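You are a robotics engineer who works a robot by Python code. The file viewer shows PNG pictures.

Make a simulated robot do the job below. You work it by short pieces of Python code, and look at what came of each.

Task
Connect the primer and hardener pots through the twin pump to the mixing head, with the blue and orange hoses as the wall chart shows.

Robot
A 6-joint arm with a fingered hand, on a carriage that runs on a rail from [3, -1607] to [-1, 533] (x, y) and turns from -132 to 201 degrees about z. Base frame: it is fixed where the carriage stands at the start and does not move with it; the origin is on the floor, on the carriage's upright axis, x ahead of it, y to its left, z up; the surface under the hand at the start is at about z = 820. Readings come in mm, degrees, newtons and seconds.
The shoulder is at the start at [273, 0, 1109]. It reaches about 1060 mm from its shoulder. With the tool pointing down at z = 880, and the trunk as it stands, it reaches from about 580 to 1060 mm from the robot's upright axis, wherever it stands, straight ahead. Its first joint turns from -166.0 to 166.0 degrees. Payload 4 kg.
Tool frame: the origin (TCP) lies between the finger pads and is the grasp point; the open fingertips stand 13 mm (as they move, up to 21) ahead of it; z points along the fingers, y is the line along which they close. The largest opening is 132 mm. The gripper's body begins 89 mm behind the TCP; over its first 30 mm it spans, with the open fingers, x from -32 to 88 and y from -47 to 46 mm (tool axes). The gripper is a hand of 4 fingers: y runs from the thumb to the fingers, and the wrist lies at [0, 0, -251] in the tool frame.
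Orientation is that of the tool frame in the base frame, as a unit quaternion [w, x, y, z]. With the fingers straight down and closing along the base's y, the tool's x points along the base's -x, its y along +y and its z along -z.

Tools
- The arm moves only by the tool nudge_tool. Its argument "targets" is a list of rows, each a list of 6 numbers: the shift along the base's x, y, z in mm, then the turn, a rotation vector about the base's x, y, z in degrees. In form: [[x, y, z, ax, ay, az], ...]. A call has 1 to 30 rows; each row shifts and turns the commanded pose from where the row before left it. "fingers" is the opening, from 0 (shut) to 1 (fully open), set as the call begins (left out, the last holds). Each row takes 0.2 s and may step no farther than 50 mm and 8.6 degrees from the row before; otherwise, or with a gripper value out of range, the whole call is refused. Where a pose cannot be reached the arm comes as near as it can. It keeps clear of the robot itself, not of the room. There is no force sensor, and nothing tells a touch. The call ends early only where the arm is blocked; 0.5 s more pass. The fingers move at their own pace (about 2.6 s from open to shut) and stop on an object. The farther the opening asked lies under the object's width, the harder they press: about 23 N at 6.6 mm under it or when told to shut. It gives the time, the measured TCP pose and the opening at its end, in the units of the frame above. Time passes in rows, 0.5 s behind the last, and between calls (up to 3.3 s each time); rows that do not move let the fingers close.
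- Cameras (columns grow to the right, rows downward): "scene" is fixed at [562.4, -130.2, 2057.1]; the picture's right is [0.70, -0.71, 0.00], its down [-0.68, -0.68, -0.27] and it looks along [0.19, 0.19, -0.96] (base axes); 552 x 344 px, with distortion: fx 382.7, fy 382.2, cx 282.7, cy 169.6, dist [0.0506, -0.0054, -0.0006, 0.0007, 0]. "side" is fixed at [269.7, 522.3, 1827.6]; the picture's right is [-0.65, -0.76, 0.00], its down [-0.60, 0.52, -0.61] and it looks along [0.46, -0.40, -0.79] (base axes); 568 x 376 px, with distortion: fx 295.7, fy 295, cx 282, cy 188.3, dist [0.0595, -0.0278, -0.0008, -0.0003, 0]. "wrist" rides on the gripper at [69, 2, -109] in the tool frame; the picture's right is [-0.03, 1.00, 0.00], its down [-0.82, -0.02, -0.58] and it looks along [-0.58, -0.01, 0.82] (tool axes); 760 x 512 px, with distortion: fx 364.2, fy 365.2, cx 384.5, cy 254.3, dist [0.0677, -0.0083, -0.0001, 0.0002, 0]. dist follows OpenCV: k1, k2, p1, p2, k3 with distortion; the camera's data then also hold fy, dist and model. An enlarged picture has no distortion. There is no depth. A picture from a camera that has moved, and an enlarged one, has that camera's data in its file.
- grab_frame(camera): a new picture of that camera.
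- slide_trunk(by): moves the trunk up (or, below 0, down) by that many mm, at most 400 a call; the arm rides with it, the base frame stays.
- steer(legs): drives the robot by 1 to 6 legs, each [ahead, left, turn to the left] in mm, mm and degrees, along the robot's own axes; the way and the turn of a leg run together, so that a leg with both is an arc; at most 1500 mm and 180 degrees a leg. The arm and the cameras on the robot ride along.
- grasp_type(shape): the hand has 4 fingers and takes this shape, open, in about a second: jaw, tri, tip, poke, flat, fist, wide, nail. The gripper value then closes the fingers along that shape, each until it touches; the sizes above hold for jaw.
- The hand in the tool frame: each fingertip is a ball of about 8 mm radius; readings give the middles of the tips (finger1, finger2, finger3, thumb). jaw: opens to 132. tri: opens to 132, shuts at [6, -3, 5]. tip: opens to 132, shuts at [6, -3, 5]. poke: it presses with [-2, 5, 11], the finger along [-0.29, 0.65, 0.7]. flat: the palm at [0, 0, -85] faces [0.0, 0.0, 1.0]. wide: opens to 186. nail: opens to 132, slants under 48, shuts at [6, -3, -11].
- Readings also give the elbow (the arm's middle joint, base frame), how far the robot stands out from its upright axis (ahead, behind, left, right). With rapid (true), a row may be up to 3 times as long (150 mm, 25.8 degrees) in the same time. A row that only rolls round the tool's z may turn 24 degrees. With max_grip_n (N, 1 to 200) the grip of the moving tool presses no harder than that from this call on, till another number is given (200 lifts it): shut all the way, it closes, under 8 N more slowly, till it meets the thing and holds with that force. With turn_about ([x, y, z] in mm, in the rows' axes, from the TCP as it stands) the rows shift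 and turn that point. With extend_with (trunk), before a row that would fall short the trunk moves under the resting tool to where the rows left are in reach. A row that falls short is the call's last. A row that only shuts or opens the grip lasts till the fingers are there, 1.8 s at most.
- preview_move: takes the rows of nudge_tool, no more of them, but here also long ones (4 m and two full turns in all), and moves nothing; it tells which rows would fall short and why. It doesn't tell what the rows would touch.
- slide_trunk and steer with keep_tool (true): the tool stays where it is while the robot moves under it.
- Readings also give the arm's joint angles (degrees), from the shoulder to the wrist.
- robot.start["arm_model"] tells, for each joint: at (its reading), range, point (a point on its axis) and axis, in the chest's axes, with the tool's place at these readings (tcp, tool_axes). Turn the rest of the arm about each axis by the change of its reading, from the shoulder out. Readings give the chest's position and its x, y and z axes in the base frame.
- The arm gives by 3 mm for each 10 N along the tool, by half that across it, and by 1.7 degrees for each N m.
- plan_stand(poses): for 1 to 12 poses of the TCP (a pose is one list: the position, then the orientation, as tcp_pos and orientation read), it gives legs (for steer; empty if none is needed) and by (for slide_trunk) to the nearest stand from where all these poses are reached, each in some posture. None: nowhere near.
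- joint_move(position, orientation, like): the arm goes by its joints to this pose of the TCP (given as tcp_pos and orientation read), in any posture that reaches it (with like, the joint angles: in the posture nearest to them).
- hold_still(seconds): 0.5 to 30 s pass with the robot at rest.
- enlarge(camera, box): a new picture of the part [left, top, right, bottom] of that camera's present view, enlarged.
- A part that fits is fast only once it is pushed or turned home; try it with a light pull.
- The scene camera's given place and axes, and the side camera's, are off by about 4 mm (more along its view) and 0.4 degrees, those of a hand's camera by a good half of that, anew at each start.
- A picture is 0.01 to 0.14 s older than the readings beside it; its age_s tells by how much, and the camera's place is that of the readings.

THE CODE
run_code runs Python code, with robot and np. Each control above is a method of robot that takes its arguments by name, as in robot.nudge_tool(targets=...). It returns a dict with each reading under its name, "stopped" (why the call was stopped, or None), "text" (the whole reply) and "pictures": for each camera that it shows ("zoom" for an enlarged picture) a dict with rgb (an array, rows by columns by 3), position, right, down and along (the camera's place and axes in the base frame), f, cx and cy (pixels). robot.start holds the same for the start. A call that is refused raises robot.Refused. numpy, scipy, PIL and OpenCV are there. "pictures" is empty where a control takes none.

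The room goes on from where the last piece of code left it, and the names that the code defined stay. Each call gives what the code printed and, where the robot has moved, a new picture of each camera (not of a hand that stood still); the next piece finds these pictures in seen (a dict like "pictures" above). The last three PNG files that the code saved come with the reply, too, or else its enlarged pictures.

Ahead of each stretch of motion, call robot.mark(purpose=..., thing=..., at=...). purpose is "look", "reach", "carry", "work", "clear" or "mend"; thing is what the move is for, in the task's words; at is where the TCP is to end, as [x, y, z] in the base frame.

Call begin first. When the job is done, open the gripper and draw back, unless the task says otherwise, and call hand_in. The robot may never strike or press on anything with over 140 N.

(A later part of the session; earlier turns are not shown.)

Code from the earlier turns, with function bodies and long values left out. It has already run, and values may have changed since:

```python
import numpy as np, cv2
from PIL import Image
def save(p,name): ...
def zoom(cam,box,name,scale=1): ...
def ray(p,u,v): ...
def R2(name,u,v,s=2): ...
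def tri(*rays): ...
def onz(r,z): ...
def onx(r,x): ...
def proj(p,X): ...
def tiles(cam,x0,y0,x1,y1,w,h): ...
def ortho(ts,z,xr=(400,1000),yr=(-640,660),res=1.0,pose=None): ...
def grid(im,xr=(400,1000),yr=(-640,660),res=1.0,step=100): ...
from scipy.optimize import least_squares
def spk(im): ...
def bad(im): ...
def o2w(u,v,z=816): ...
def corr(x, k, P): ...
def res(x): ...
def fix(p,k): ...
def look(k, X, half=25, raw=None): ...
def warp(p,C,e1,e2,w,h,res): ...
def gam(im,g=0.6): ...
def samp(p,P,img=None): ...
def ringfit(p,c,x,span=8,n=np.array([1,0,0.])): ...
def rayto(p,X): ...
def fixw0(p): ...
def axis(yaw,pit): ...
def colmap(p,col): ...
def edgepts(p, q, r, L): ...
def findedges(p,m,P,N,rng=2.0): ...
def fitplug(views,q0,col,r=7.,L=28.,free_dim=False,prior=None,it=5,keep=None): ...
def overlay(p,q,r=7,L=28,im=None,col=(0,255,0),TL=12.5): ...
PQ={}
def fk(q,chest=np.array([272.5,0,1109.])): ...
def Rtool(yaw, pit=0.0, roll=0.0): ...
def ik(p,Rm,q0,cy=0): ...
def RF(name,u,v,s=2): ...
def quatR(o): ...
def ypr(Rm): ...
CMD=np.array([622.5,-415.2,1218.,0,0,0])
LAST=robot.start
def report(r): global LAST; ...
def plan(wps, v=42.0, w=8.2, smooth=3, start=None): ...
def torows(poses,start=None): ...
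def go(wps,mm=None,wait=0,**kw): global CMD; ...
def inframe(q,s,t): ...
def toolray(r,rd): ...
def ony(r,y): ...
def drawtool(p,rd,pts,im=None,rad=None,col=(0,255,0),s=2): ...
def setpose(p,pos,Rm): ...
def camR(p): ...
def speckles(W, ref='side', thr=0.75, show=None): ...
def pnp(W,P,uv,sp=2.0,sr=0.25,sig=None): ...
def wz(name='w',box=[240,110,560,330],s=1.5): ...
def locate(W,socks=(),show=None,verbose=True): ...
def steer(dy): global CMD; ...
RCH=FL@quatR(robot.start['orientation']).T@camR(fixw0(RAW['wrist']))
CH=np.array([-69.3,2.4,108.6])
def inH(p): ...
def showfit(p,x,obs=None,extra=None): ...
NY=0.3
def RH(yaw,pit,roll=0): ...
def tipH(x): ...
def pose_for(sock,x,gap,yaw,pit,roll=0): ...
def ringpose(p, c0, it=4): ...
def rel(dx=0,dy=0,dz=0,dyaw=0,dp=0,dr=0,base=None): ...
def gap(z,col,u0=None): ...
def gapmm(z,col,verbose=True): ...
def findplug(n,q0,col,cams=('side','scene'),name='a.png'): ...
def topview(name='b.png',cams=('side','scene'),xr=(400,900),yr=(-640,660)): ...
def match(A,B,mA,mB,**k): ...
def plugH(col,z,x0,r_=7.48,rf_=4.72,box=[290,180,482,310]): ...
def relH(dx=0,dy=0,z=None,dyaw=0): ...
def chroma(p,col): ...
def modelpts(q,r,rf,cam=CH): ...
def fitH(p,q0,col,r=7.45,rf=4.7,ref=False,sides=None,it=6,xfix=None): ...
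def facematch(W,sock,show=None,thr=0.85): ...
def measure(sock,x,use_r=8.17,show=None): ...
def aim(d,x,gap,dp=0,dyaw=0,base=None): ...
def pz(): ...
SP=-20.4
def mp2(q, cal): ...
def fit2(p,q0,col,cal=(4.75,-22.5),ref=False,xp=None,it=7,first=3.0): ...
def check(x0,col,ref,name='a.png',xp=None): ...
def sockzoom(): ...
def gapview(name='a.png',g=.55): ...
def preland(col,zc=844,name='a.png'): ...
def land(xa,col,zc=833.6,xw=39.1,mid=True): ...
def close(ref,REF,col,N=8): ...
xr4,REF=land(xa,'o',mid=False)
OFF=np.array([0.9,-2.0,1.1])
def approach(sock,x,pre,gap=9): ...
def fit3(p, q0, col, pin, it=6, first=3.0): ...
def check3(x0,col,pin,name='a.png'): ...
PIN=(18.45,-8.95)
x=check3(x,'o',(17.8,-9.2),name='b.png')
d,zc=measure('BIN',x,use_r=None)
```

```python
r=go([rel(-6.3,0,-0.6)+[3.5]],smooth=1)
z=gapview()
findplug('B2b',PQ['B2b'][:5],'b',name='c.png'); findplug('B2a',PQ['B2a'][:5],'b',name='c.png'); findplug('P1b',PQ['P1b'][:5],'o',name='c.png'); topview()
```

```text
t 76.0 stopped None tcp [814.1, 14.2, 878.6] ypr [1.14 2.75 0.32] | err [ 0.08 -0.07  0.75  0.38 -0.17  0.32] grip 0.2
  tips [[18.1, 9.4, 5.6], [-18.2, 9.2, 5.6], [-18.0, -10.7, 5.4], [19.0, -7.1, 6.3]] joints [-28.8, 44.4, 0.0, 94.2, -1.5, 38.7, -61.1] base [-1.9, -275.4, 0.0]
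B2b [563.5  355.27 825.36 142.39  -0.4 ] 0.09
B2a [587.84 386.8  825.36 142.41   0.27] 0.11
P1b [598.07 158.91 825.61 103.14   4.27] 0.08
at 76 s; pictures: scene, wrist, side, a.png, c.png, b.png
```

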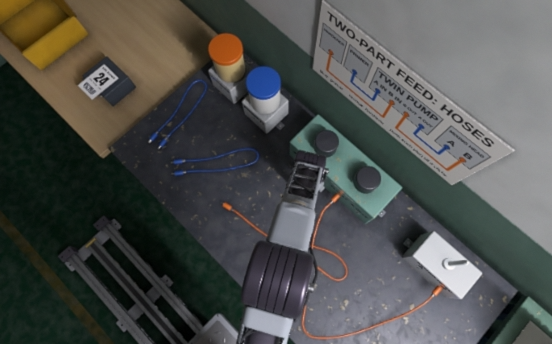

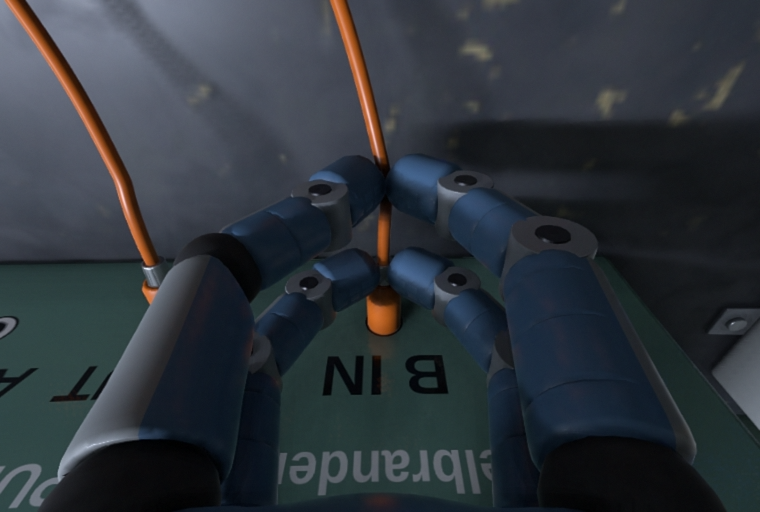

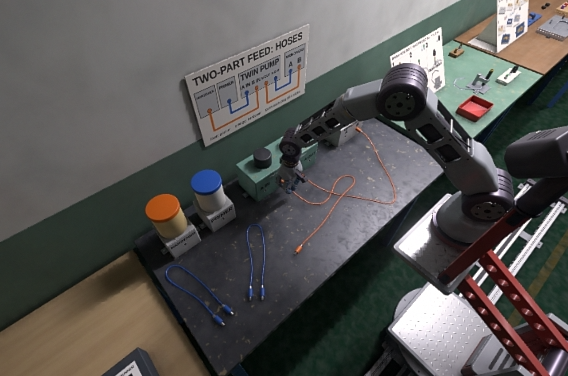

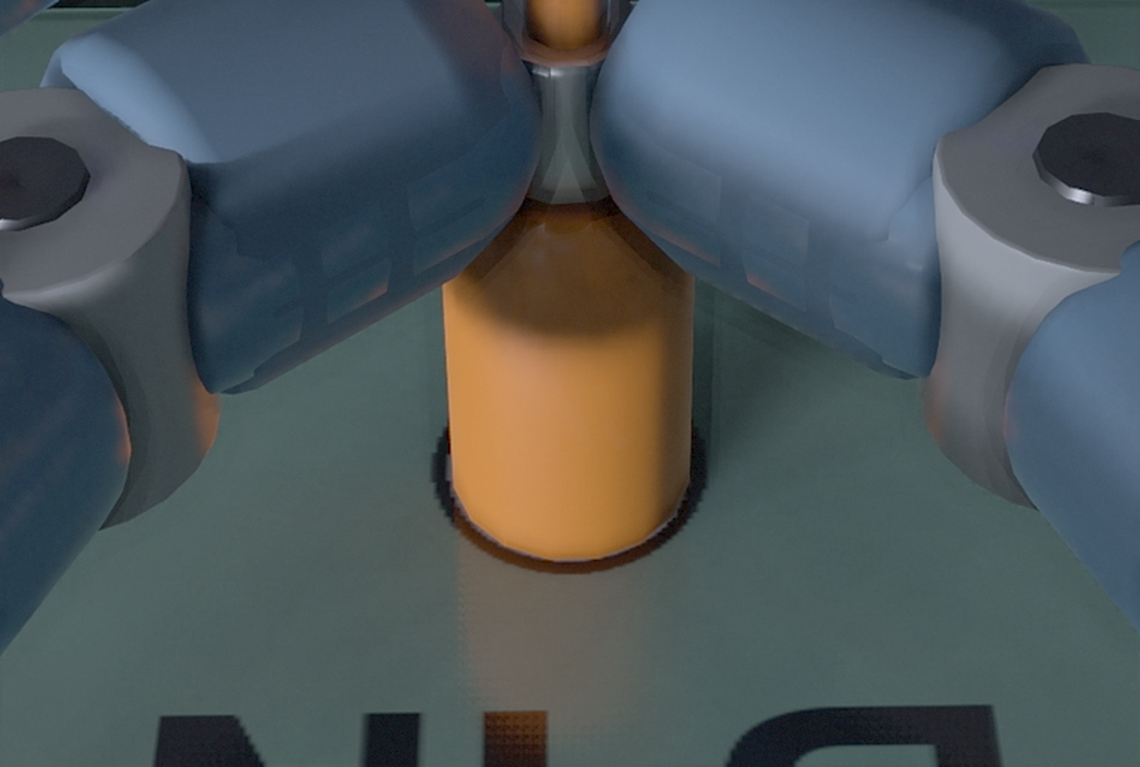

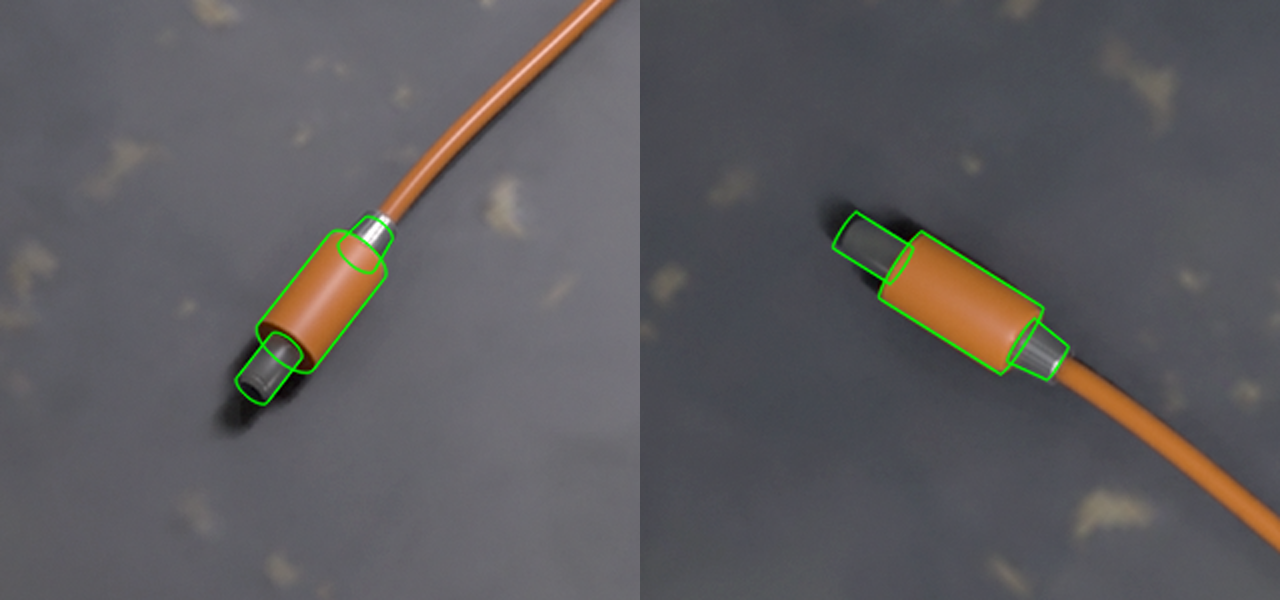

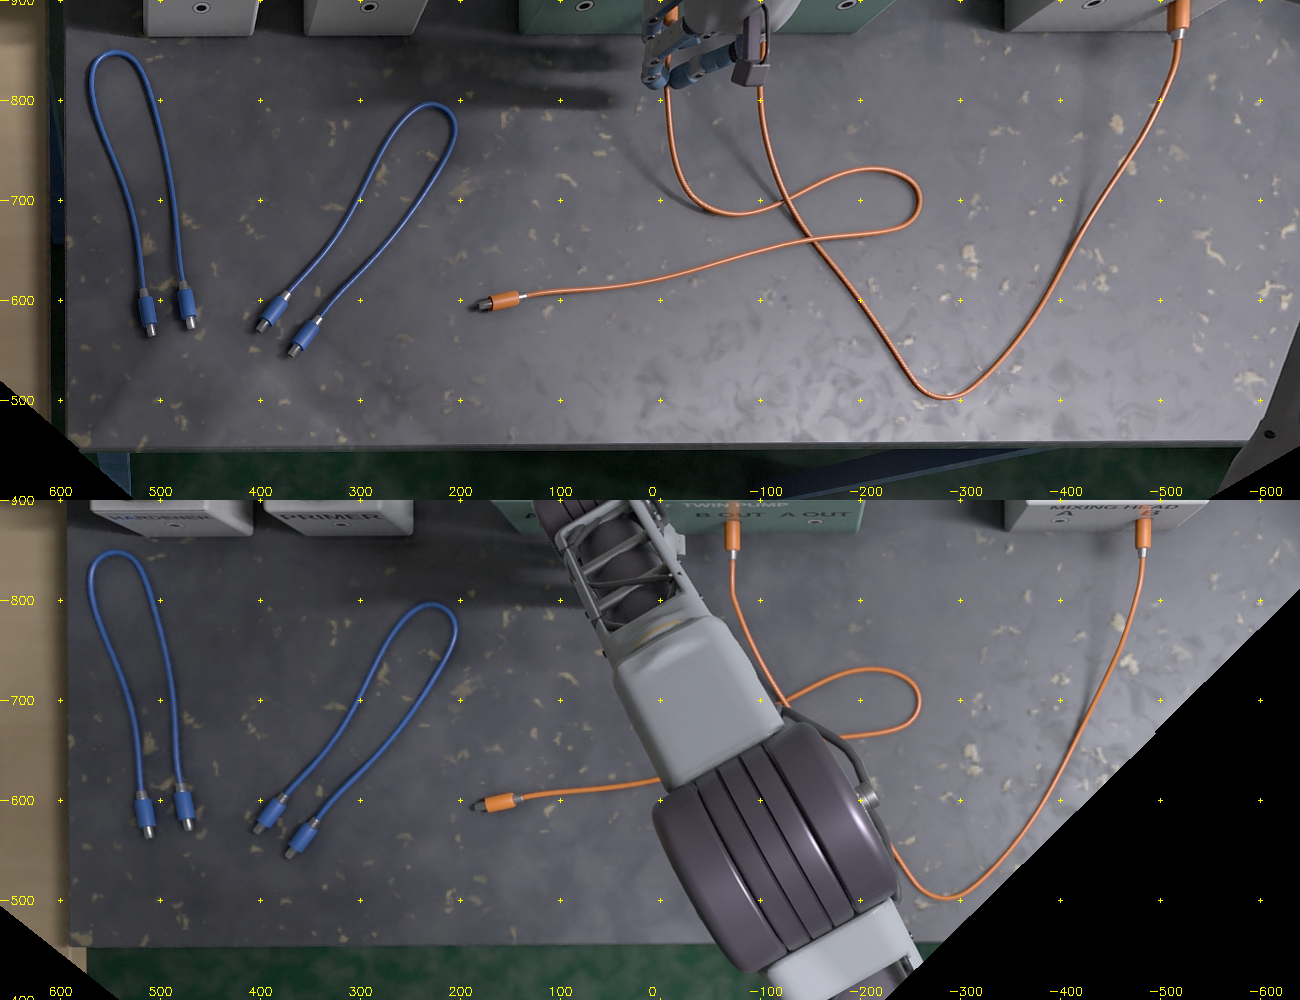

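```python
OFF=np.array([-0.7,0,1.3])
q=PQ['B2a']; p1=inframe(q,-39.1,0)+OFF
wps=[rel(-6,0,32,0,-2)+[18],[p1[0]+25,p1[1]-45,900,q[3]-14,0,0],[p1[0],p1[1],866,q[3],0,0,25],[p1[0],p1[1],842,q[3],0,0,14]]
t=robot.preview_move(targets=torows(plan(wps)))['text']; print(len(plan(wps)),t)
```

```text
24 every row is in reach
fingertips at the last pose, as now bent (base frame): [[627.0, 345.0, 836.0], [598.0, 367.0, 837.0], [610.0, 382.0, 837.0], [638.0, 357.0, 836.0]]
at 76 s; pictures: scene, wrist, side
```

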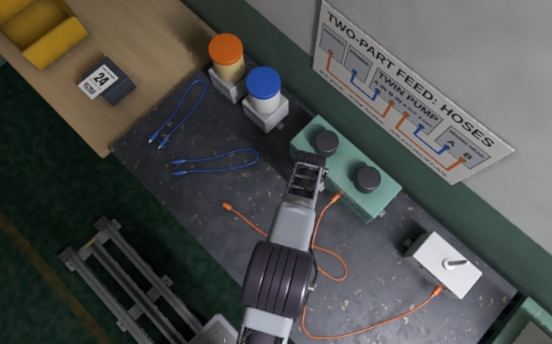

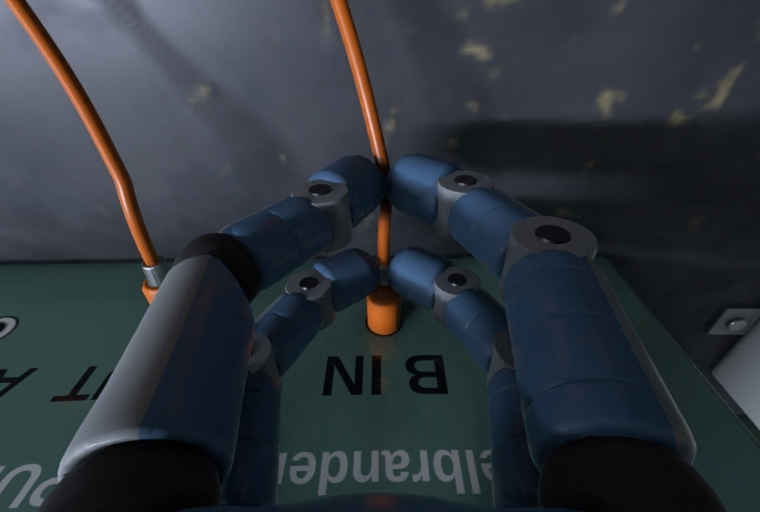

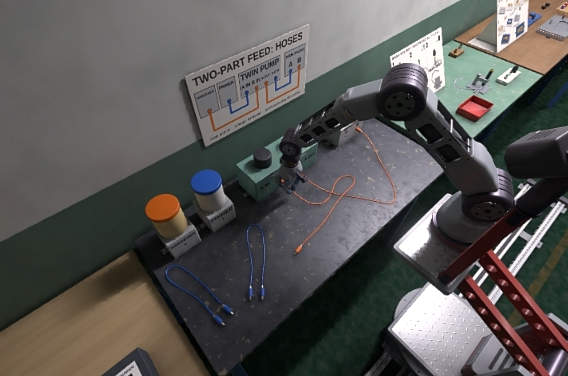

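```python
print(CMD, OFF)
print(wps)
print({k:np.round(v[:5],1).tolist() for k,v in PQ.items()})
print(LAST['text'])
topview()
```

```text
[814.02  14.27 877.85   0.76   2.92   0.  ] [-0.7  0.   1.3]
[[np.float64(808.0209673105206), np.float64(14.23754793538021), np.float64(909.8534508119146), np.float64(0.7573055136302689), np.float64(0.9230031310272131), np.float64(0.0), 18], [np.float64(643.1236159607452), np.float64(317.9419135549197), 900, np.float64(128.40594951667663), 0, 0], [np.float64(618.1236159607452), np.float64(362.9419135549197), 866, np.float64(142.40594951667663), 0, 0, 25], [np.float64(618.1236159607452), np.float64(362.9419135549197), 842, np.float64(142.40594951667663), 0, 0, 14]]
{'B1a': [586.6, 512.8, 825.2, 190.8, 0.4], 'B1b': [594.0, 473.5, 825.5, 191.1, 1.1], 'B2a': [587.8, 386.8, 825.4, 142.4, 0.3], 'B2b': [563.5, 355.3, 825.4, 142.4, -0.4], 'P1a': [636.7, 166.0, 825.5, 100.2, 2.7], 'P1b': [598.1, 158.9, 825.6, 103.1, 4.3], 'P2a': [840.0, -70.8, 826.6, 10.7, 0.2], 'P2b': [707.5, -14.4, 825.9, 58.4, 0.9]}
time_s: 76.0
tcp_pos: [814.1, 14.2, 878.6]
orientation: [0.024, -0.01, 1.0, 0.003]
grip_width: 0.2
shape: jaw
fingertips: [[18.1, 9.4, 5.6], [-18.2, 9.2, 5.6], [-18.0, -10.7, 5.4], [19.0, -7.1, 6.3]]
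joint angles: [-28.8, 44.4, 0.0, 94.2, -1.5, 38.7, -61.1]
elbow: [557.6, -121.1, 1384.9]
joints allow a turn about the tool's z of: [230.0, -110.0]
trunk travel left (down, up): [-425.0, 203.0]
robot x, y, heading: [-1.9, -275.4, 0.0]
stands out: [865.0, 300.0, 1043.0, 1557.0]
chest position: [273.7, -279.4, 1110.2]
chest axes: [[1.0, 0.0021, 0.0], [-0.0021, 1.0, 0.0], [0.0, 0.0, 1.0]]
at 76 s; pictures: b.png
```

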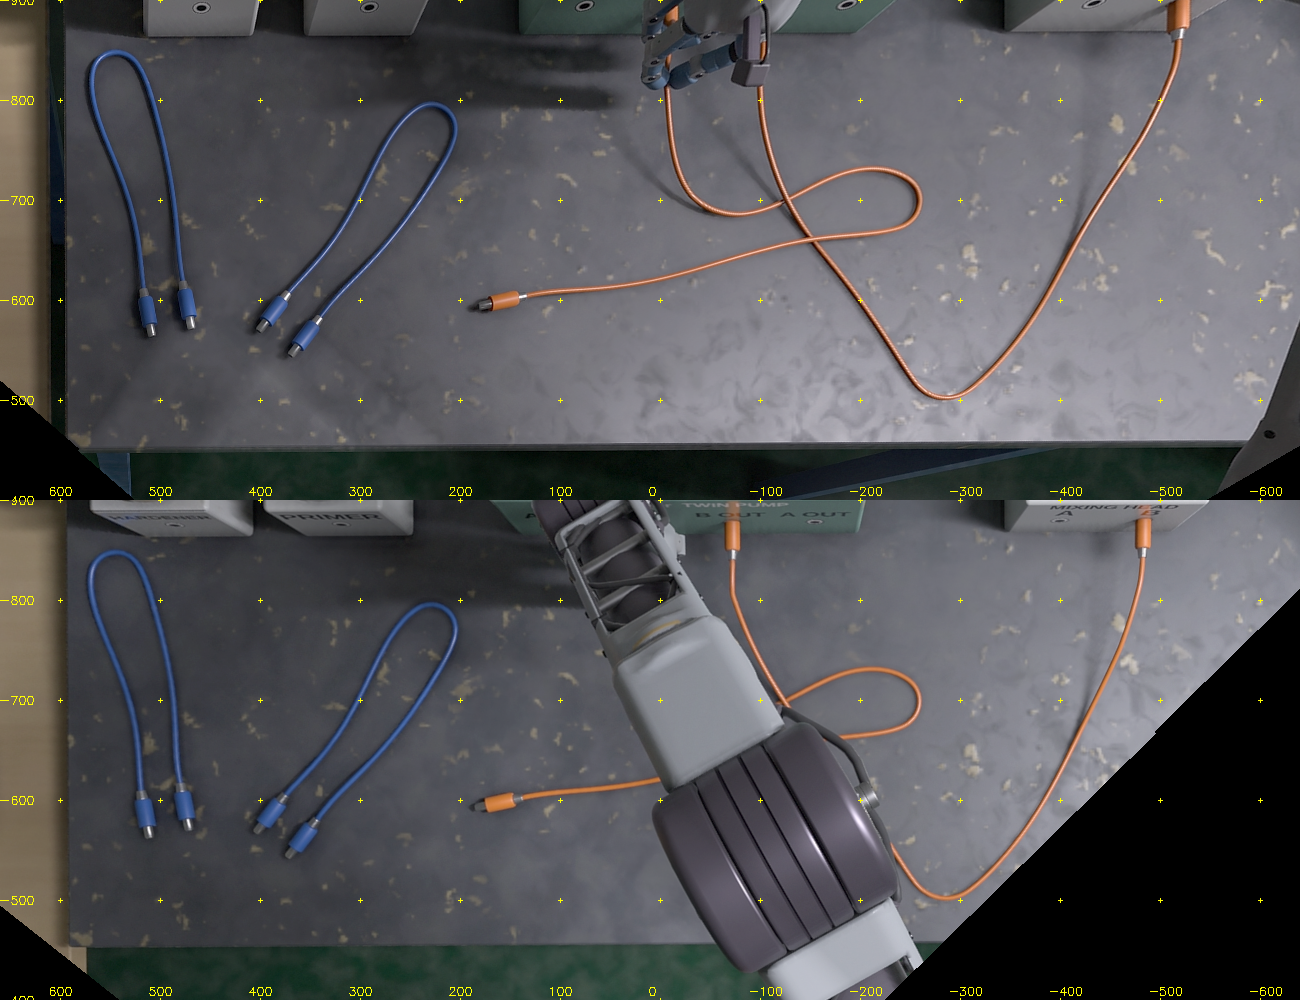

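```python
robot.mark(purpose='clear',thing='orange hose plug in B IN',at=[808,14,910])
r=go([],mm=16,wait=2)
robot.mark(purpose='reach',thing='blue hose plug (for mixing head A)',at=[618,363,834])
r=go(wps)
print(r['text'])
xa=preland('b',842)
```

```text
t 77.1 stopped None tcp [814.2, 14.5, 878.6] ypr [1.13 2.98 0.54] | err [0.18 0.23 0.75 0.37 0.06 0.54] grip 17.0
  tips [[18.1, 15.9, 5.0], [-17.9, 16.4, 4.8], [-17.7, -15.5, 5.1], [19.0, -15.9, 5.5]] joints [-28.8, 44.4, 0.0, 94.2, -1.5, 38.6, -61.1] base [-1.9, -275.4, 0.0]
t 82.5 stopped None tcp [616.7, 363.0, 841.7] ypr [142.3   -0.     0.36] | err [-1.42  0.06 -0.3  -0.11 -0.    0.36] grip 16.7
  tips [[18.1, 15.9, 5.0], [-17.9, 16.4, 4.8], [-17.7, -15.5, 5.1], [19.0, -15.9, 5.5]] joints [-61.7, 62.9, 0.0, 60.6, -0.1, 57.0, -170.5] base [-2.0, -275.4, 0.0]
time_s: 82.5
tcp_pos: [616.7, 363.0, 841.7]
orientation: [0.003, 0.946, -0.323, -0.001]
grip_width: 16.7
shape: jaw
fingertips: [[18.1, 15.9, 5.0], [-17.9, 16.4, 4.8], [-17.7, -15.5, 5.1], [19.0, -15.9, 5.5]]
joint angles: [-61.7, 62.9, 0.0, 60.6, -0.1, 57.0, -170.5]
elbow: [459.0, 69.3, 1267.2]
joints allow a turn about the tool's z of: [340.0, 0.0]
trunk travel left (down, up): [-425.0, 203.0]
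robot x, y, heading: [-2.0, -275.4, 0.0]
stands out: [699.0, 300.0, 1043.0, 1557.0]
chest position: [273.7, -279.3, 1110.3]
chest axes: [[1.0, 0.0024, 0.0], [-0.0024, 1.0, 0.0], [0.0, 0.0, 1.0]]
from above [ 37.84   0.78 -14.4   -0.08   0.     7.43   5.   -21.3 ] [-0.0, 0.0, 0.1, 0.1]
at 82 s; pictures: scene, wrist, side, a.png
```

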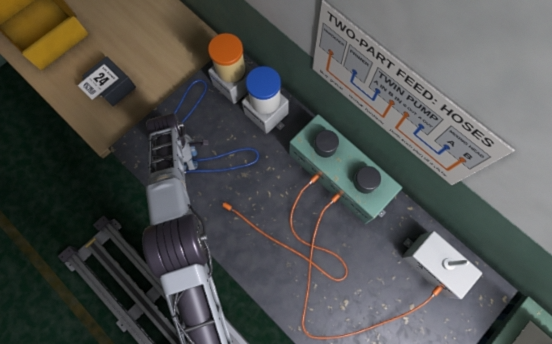

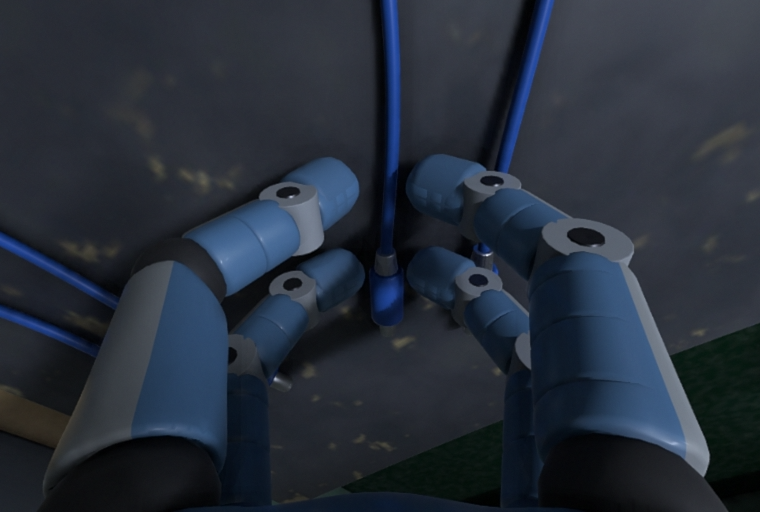

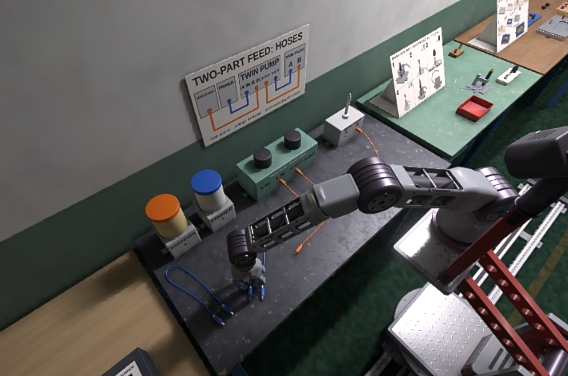

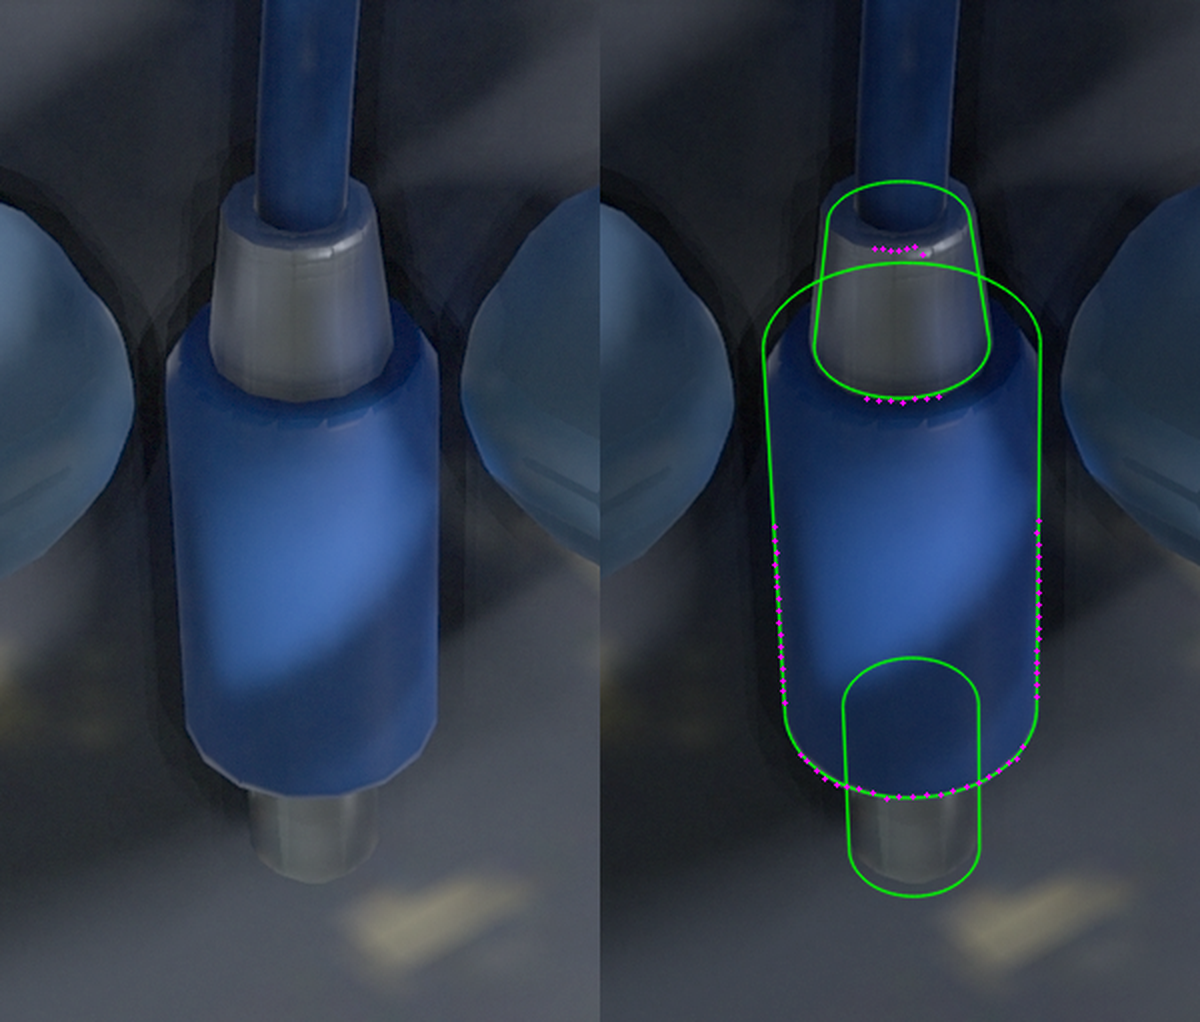

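```python
W=robot.grab_frame(camera='wrist')['pictures']['wrist']
out=locate(W)
Wc=out[0] if isinstance(out,tuple) else out
print(CMD[:3]-(Wc['position']-camR(Wc)@RCH.T@CH))
```

```text
n [12, 13, 0] dx [ 1.97 -1.46 -2.01  0.07  0.14  0.15] sd [0.26 0.24 0.22 0.04 0.07 0.05] res 0.44 cam [673.17 320.64 949.09] in tool [  70.59   -0.35 -107.39]
[-0.74 -1.26  1.33]
at 82 s; pictures: none, as the robot has not moved
```

```python
xr,REF=land(xa,'b',zc=833.6,xw=39.1,mid=False)
x_,e_,ob_=fit2(REF,xr,'b',ref=True)
Image.fromarray(np.hstack([gam(REF['rgb'],.6)[:,230:530],showfit(REF,x_,ob_)])).resize((1200,1022),Image.LANCZOS).save('a.png')
W=robot.grab_frame(camera='wrist')['pictures']['wrist']; Wc=locate(W); print(Wc['position']-camR(Wc)@RCH.T@CH, CMD)
```

```text
t 83.4 stopped None tcp [619.4, 360.4, 834.5] ypr [142.19  -0.     0.36] | err [ 0.84 -1.03  0.9  -0.14 -0.    0.36] grip 16.7
  tips [[18.1, 15.9, 5.0], [-17.9, 16.4, 4.8], [-17.7, -15.5, 5.1], [19.0, -15.9, 5.5]] joints [-61.5, 63.4, 0.0, 60.8, -0.1, 56.2, -170.7] base [-2.0, -275.4, 0.0]
ref [ 41.1    0.63  -7.8    0.04   0.     7.48   4.69 -21.51] [-0.0, -0.1, 0.0, -0.0]
n [9, 11, 0] dx [ 1.19 -0.89 -0.44 -0.03  0.06  0.16] sd [0.43 0.42 0.36 0.06 0.12 0.09] res 0.4 cam [674.49 318.81 942.16] in tool [  69.03   -0.24 -107.66]
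[620.53 362.45 833.6 ] [618.56 361.43 833.6  142.33   0.     0.  ]
at 83 s; pictures: scene, wrist, side, a.png
```

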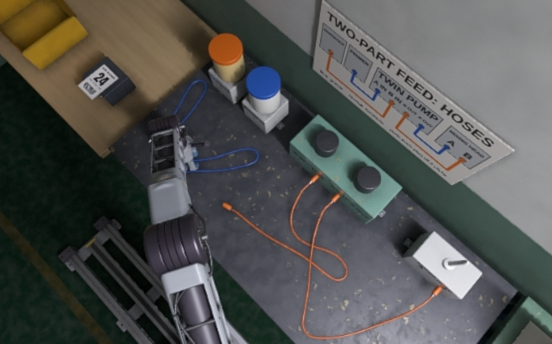

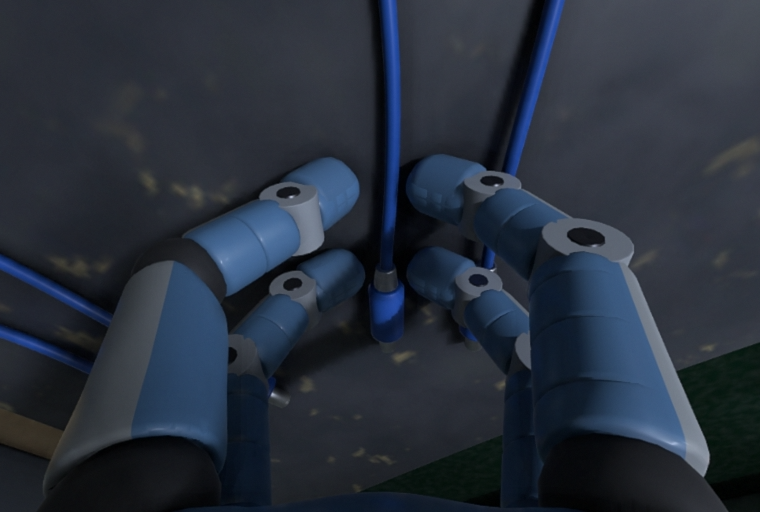

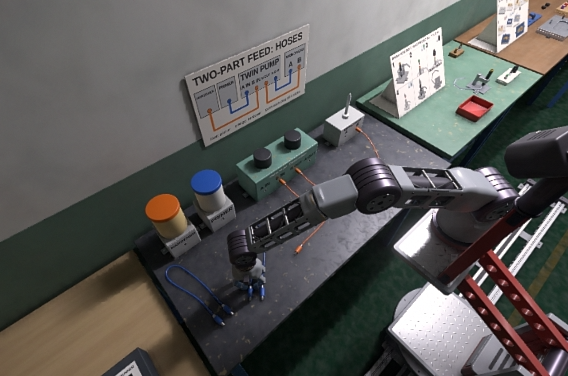

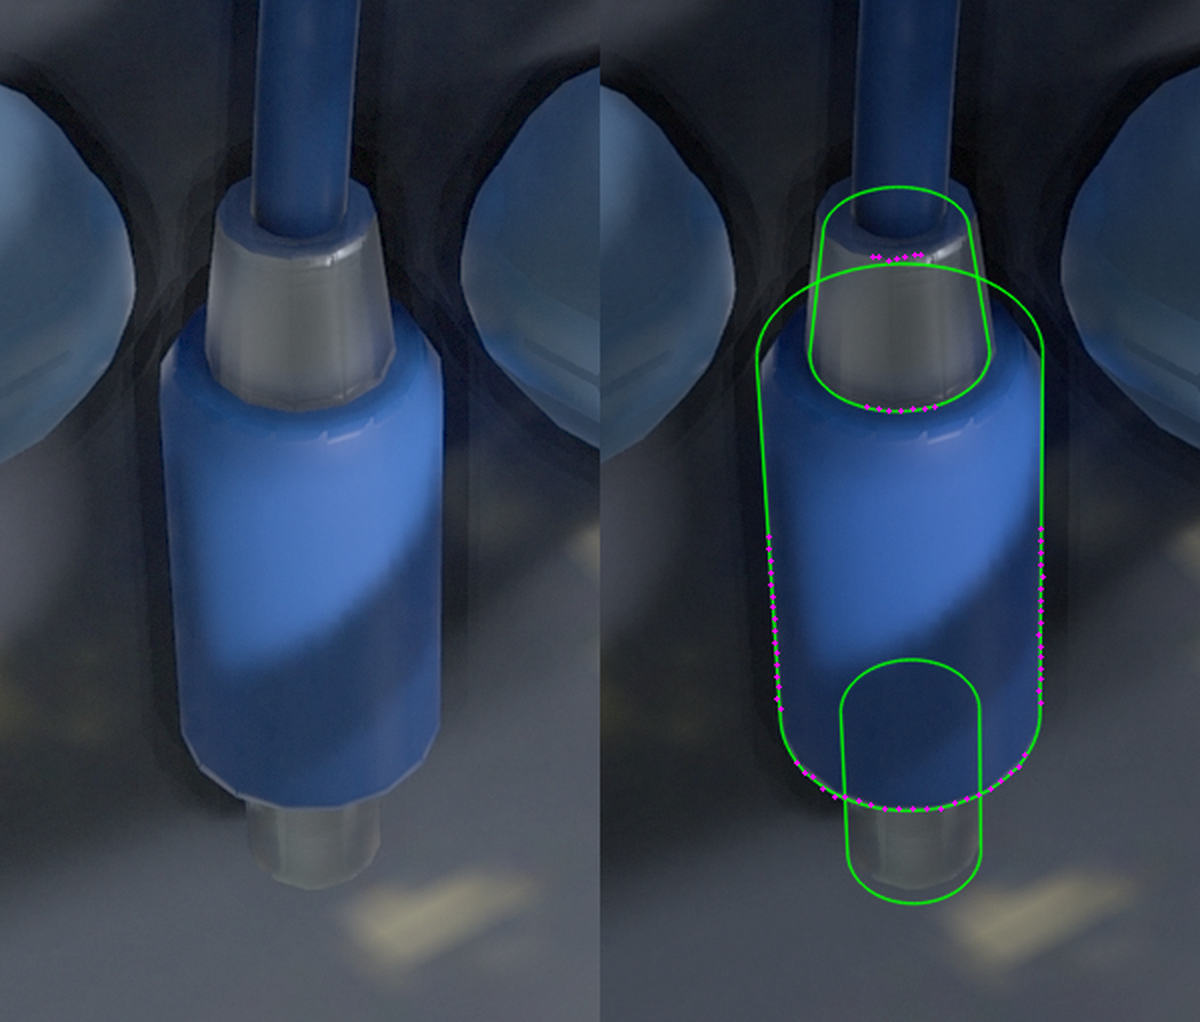

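```python
r=go([relH(1.8,0.3,833.7)+[2]],smooth=1)
REF=pz(); xr,e_,ob_=fit2(REF,[39.3,0.3,-7.8,0,0],'b',ref=True); print(xr,e_)
Image.fromarray(np.hstack([gam(REF['rgb'],.6)[:,230:530],showfit(REF,xr,ob_)])).resize((1200,1022),Image.LANCZOS).save('a.png')
```

```text
t 84.0 stopped None tcp [617.0, 363.2, 833.9] ypr [142.19  -0.04   0.47] | err [ 0.05  0.9   0.2  -0.14 -0.04  0.47] grip 16.7
  tips [[18.1, 15.9, 5.0], [-17.9, 16.4, 4.8], [-17.7, -15.5, 5.1], [19.0, -15.9, 5.5]] joints [-61.7, 63.3, 0.0, 61.0, -0.2, 56.1, -170.4] base [-1.9, -275.4, 0.0]
[ 39.25  -0.04  -7.8    0.14   0.     7.5    4.67 -21.56] [-0.0, 0.0, 0.1, 0.0]
at 84 s; pictures: scene, wrist, side, a.png
```

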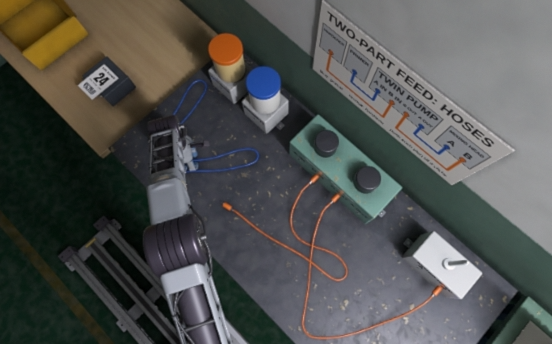

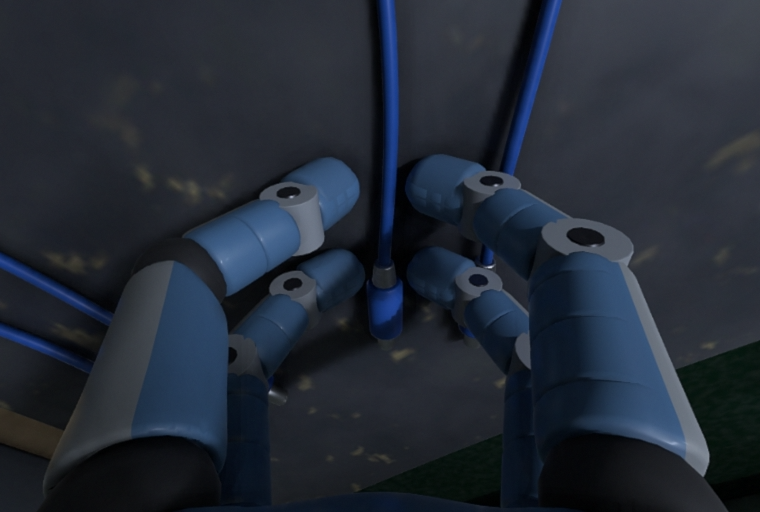

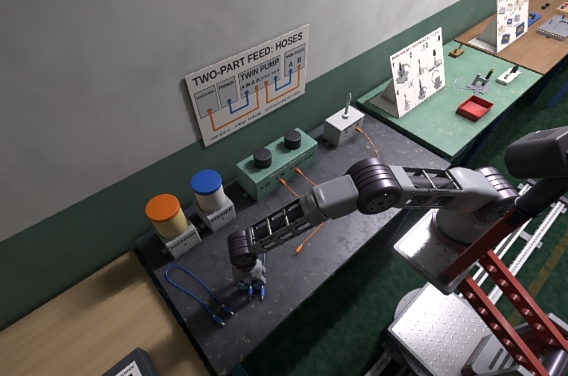

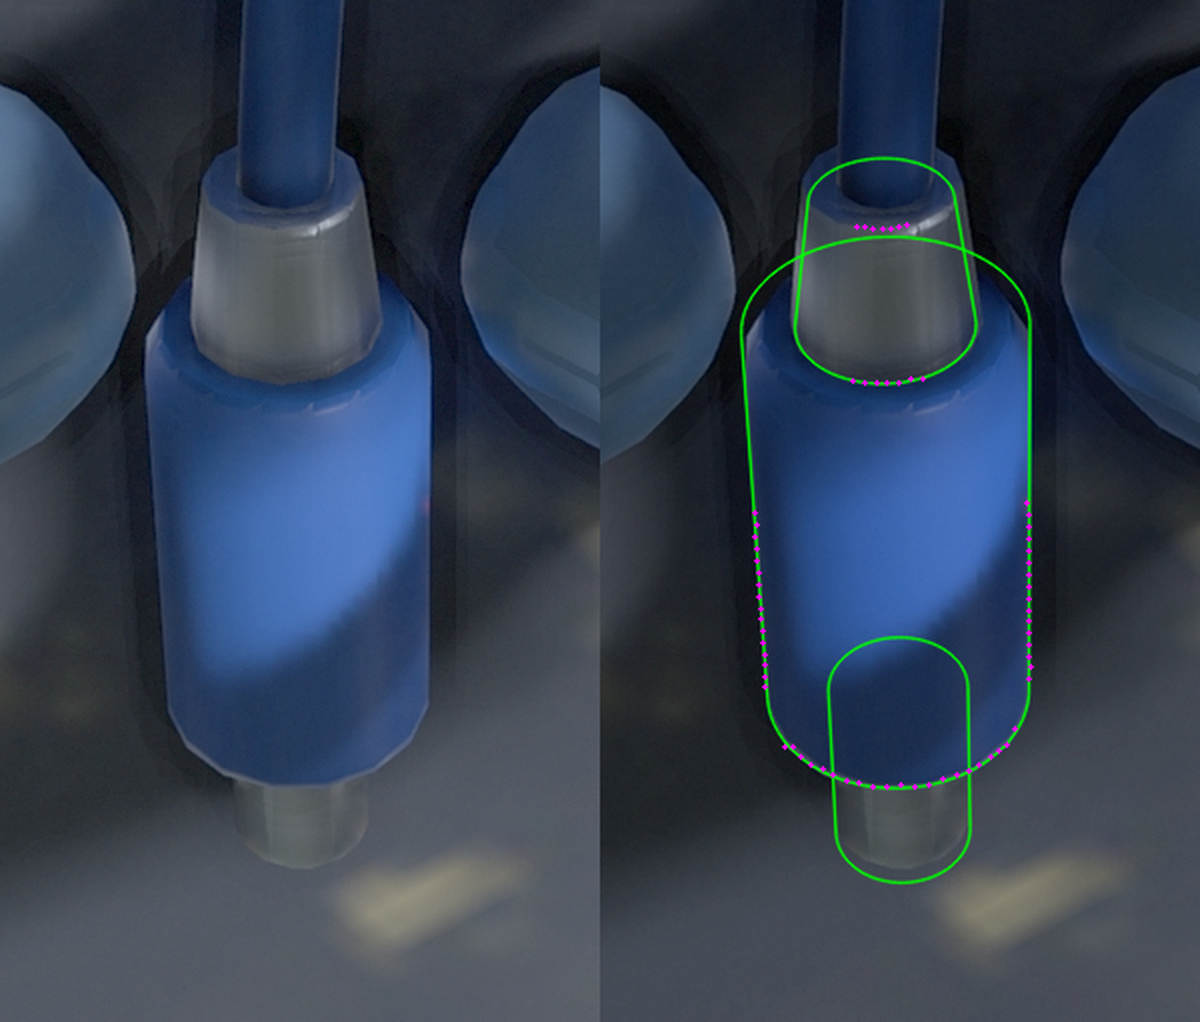

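```python
x=close(xr,REF,'b'); print('SP',SP,'PIN',PIN)
```

```text
t 85.5 stopped None tcp [616.5, 362.6, 835.0] ypr [142.3   -0.33   0.61] | err [-0.45  0.3   1.3  -0.03 -0.33  0.61] grip 0.0
  tips [[18.8, 8.1, 6.4], [-17.7, 8.9, 3.8], [-17.5, -9.2, 4.5], [18.2, -8.1, 5.6]] joints [-61.7, 63.3, 0.0, 60.9, -0.2, 56.4, -170.3] base [-1.9, -275.4, 0.0]
closed [39.25 -0.07 -8.93  0.79  0.29  7.49] [0.0, -0.1, 0.2, -0.2]
SP -20.4 PIN (18.45, -8.95)
at 86 s; pictures: scene, wrist, side, a.png
```

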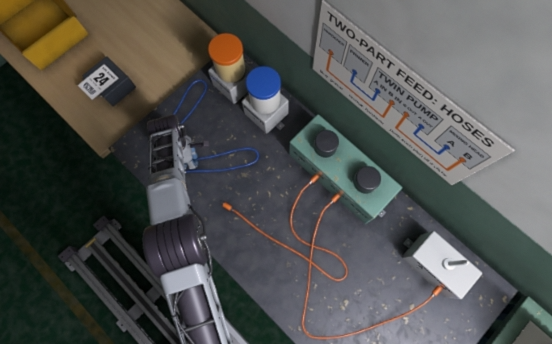

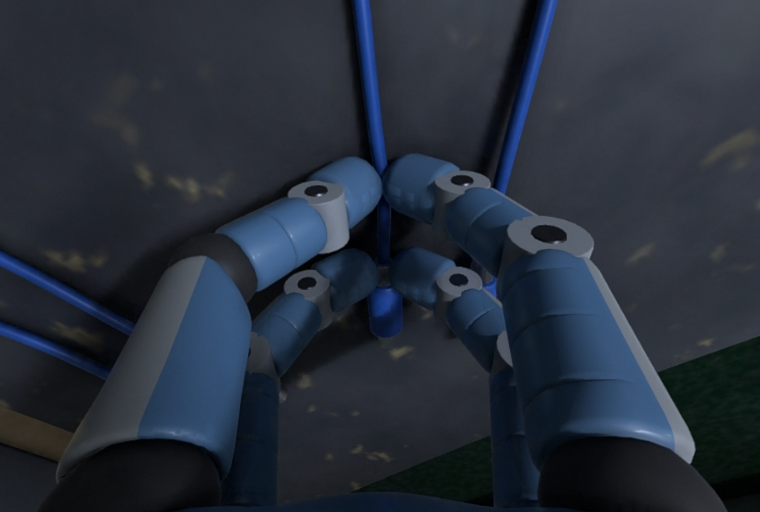

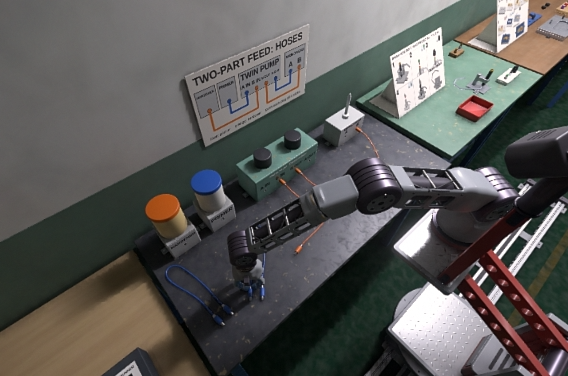

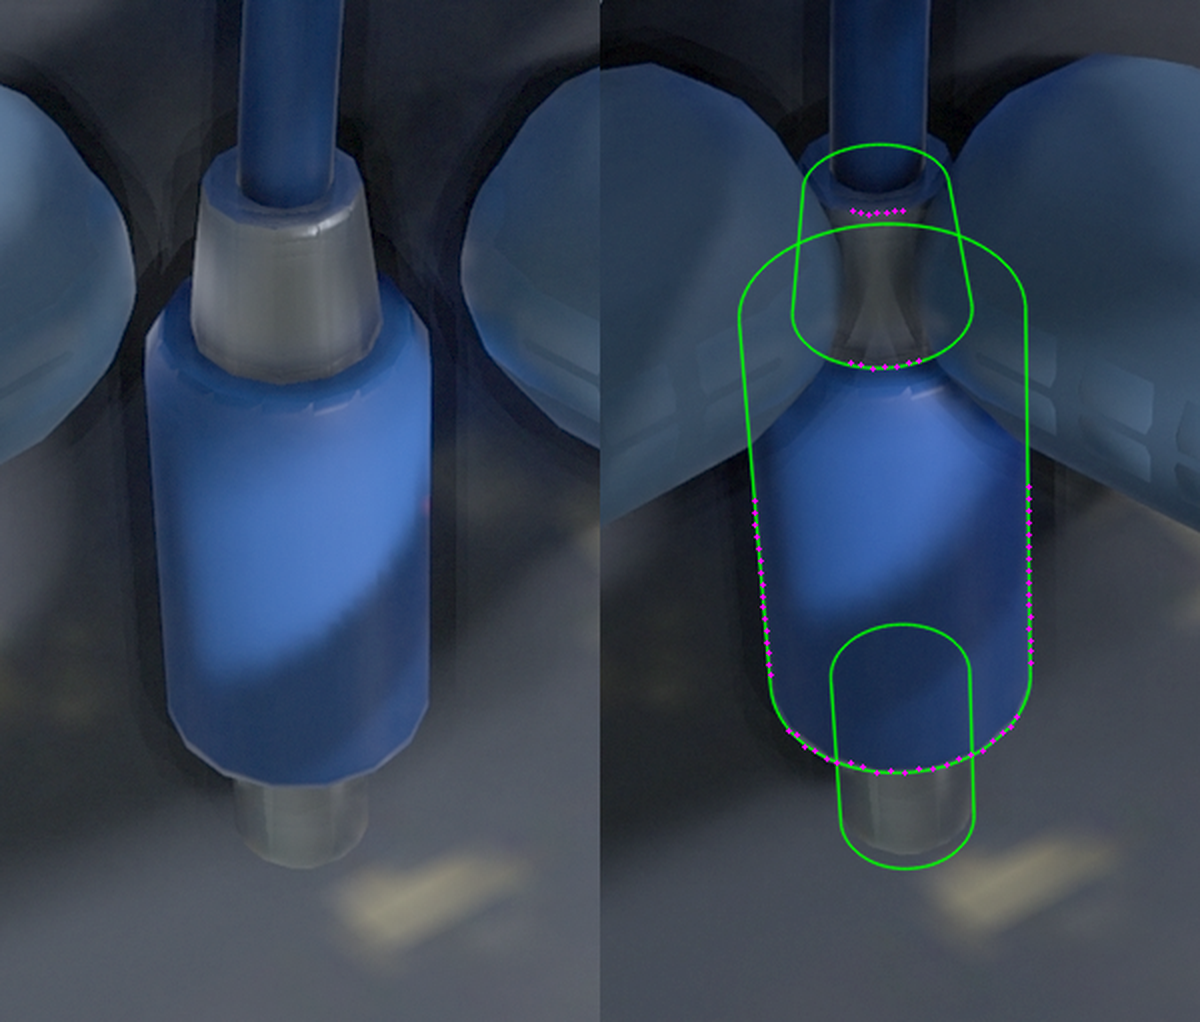

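```python
w1=[relH(0,0,846)+[7],[640,356,890,134,0,0,30],[715,335,905,112,0,0],[778,250,908,70,0,0],[788,130,910,20,0,0],[788,0,910,-15,0,0]]
P=plan(w1); print(len(P))
pv=robot.preview_move(targets=torows(P)[:30]); print(pv['text'])
robot.mark(purpose='carry',thing='blue hose plug to mixing head A',at=[820,-389,878])
r=go(w1)
x=check3([38.8,0,-10,0,-2],'b',PIN)
topview()
```

```text
24
every row is in reach
fingertips at the last pose, as now bent (base frame): [[773.0, 13.0, 904.0], [808.0, 5.0, 906.0], [803.0, -14.0, 906.0], [769.0, -3.0, 904.0]]
t 90.7 stopped None tcp [788.1, -0.2, 908.4] ypr [-14.7   -0.37   0.18] | err [ 0.1  -0.2  -1.6   0.3  -0.37  0.18] grip 0.0
  tips [[17.8, 8.1, 6.7], [-17.6, 8.3, 4.9], [-17.6, -9.6, 5.3], [18.2, -8.1, 5.6]] joints [-28.2, 39.8, 0.0, 97.6, 0.5, 42.8, -47.3] base [-2.0, -275.4, 0.0]
plug in hand [ 38.8   -1.18 -10.36   1.06  -3.95   6.33] 0.58 tip [ 64.13  -0.71 -12.11]
at 91 s; pictures: scene, wrist, side, a.png, b.png
```

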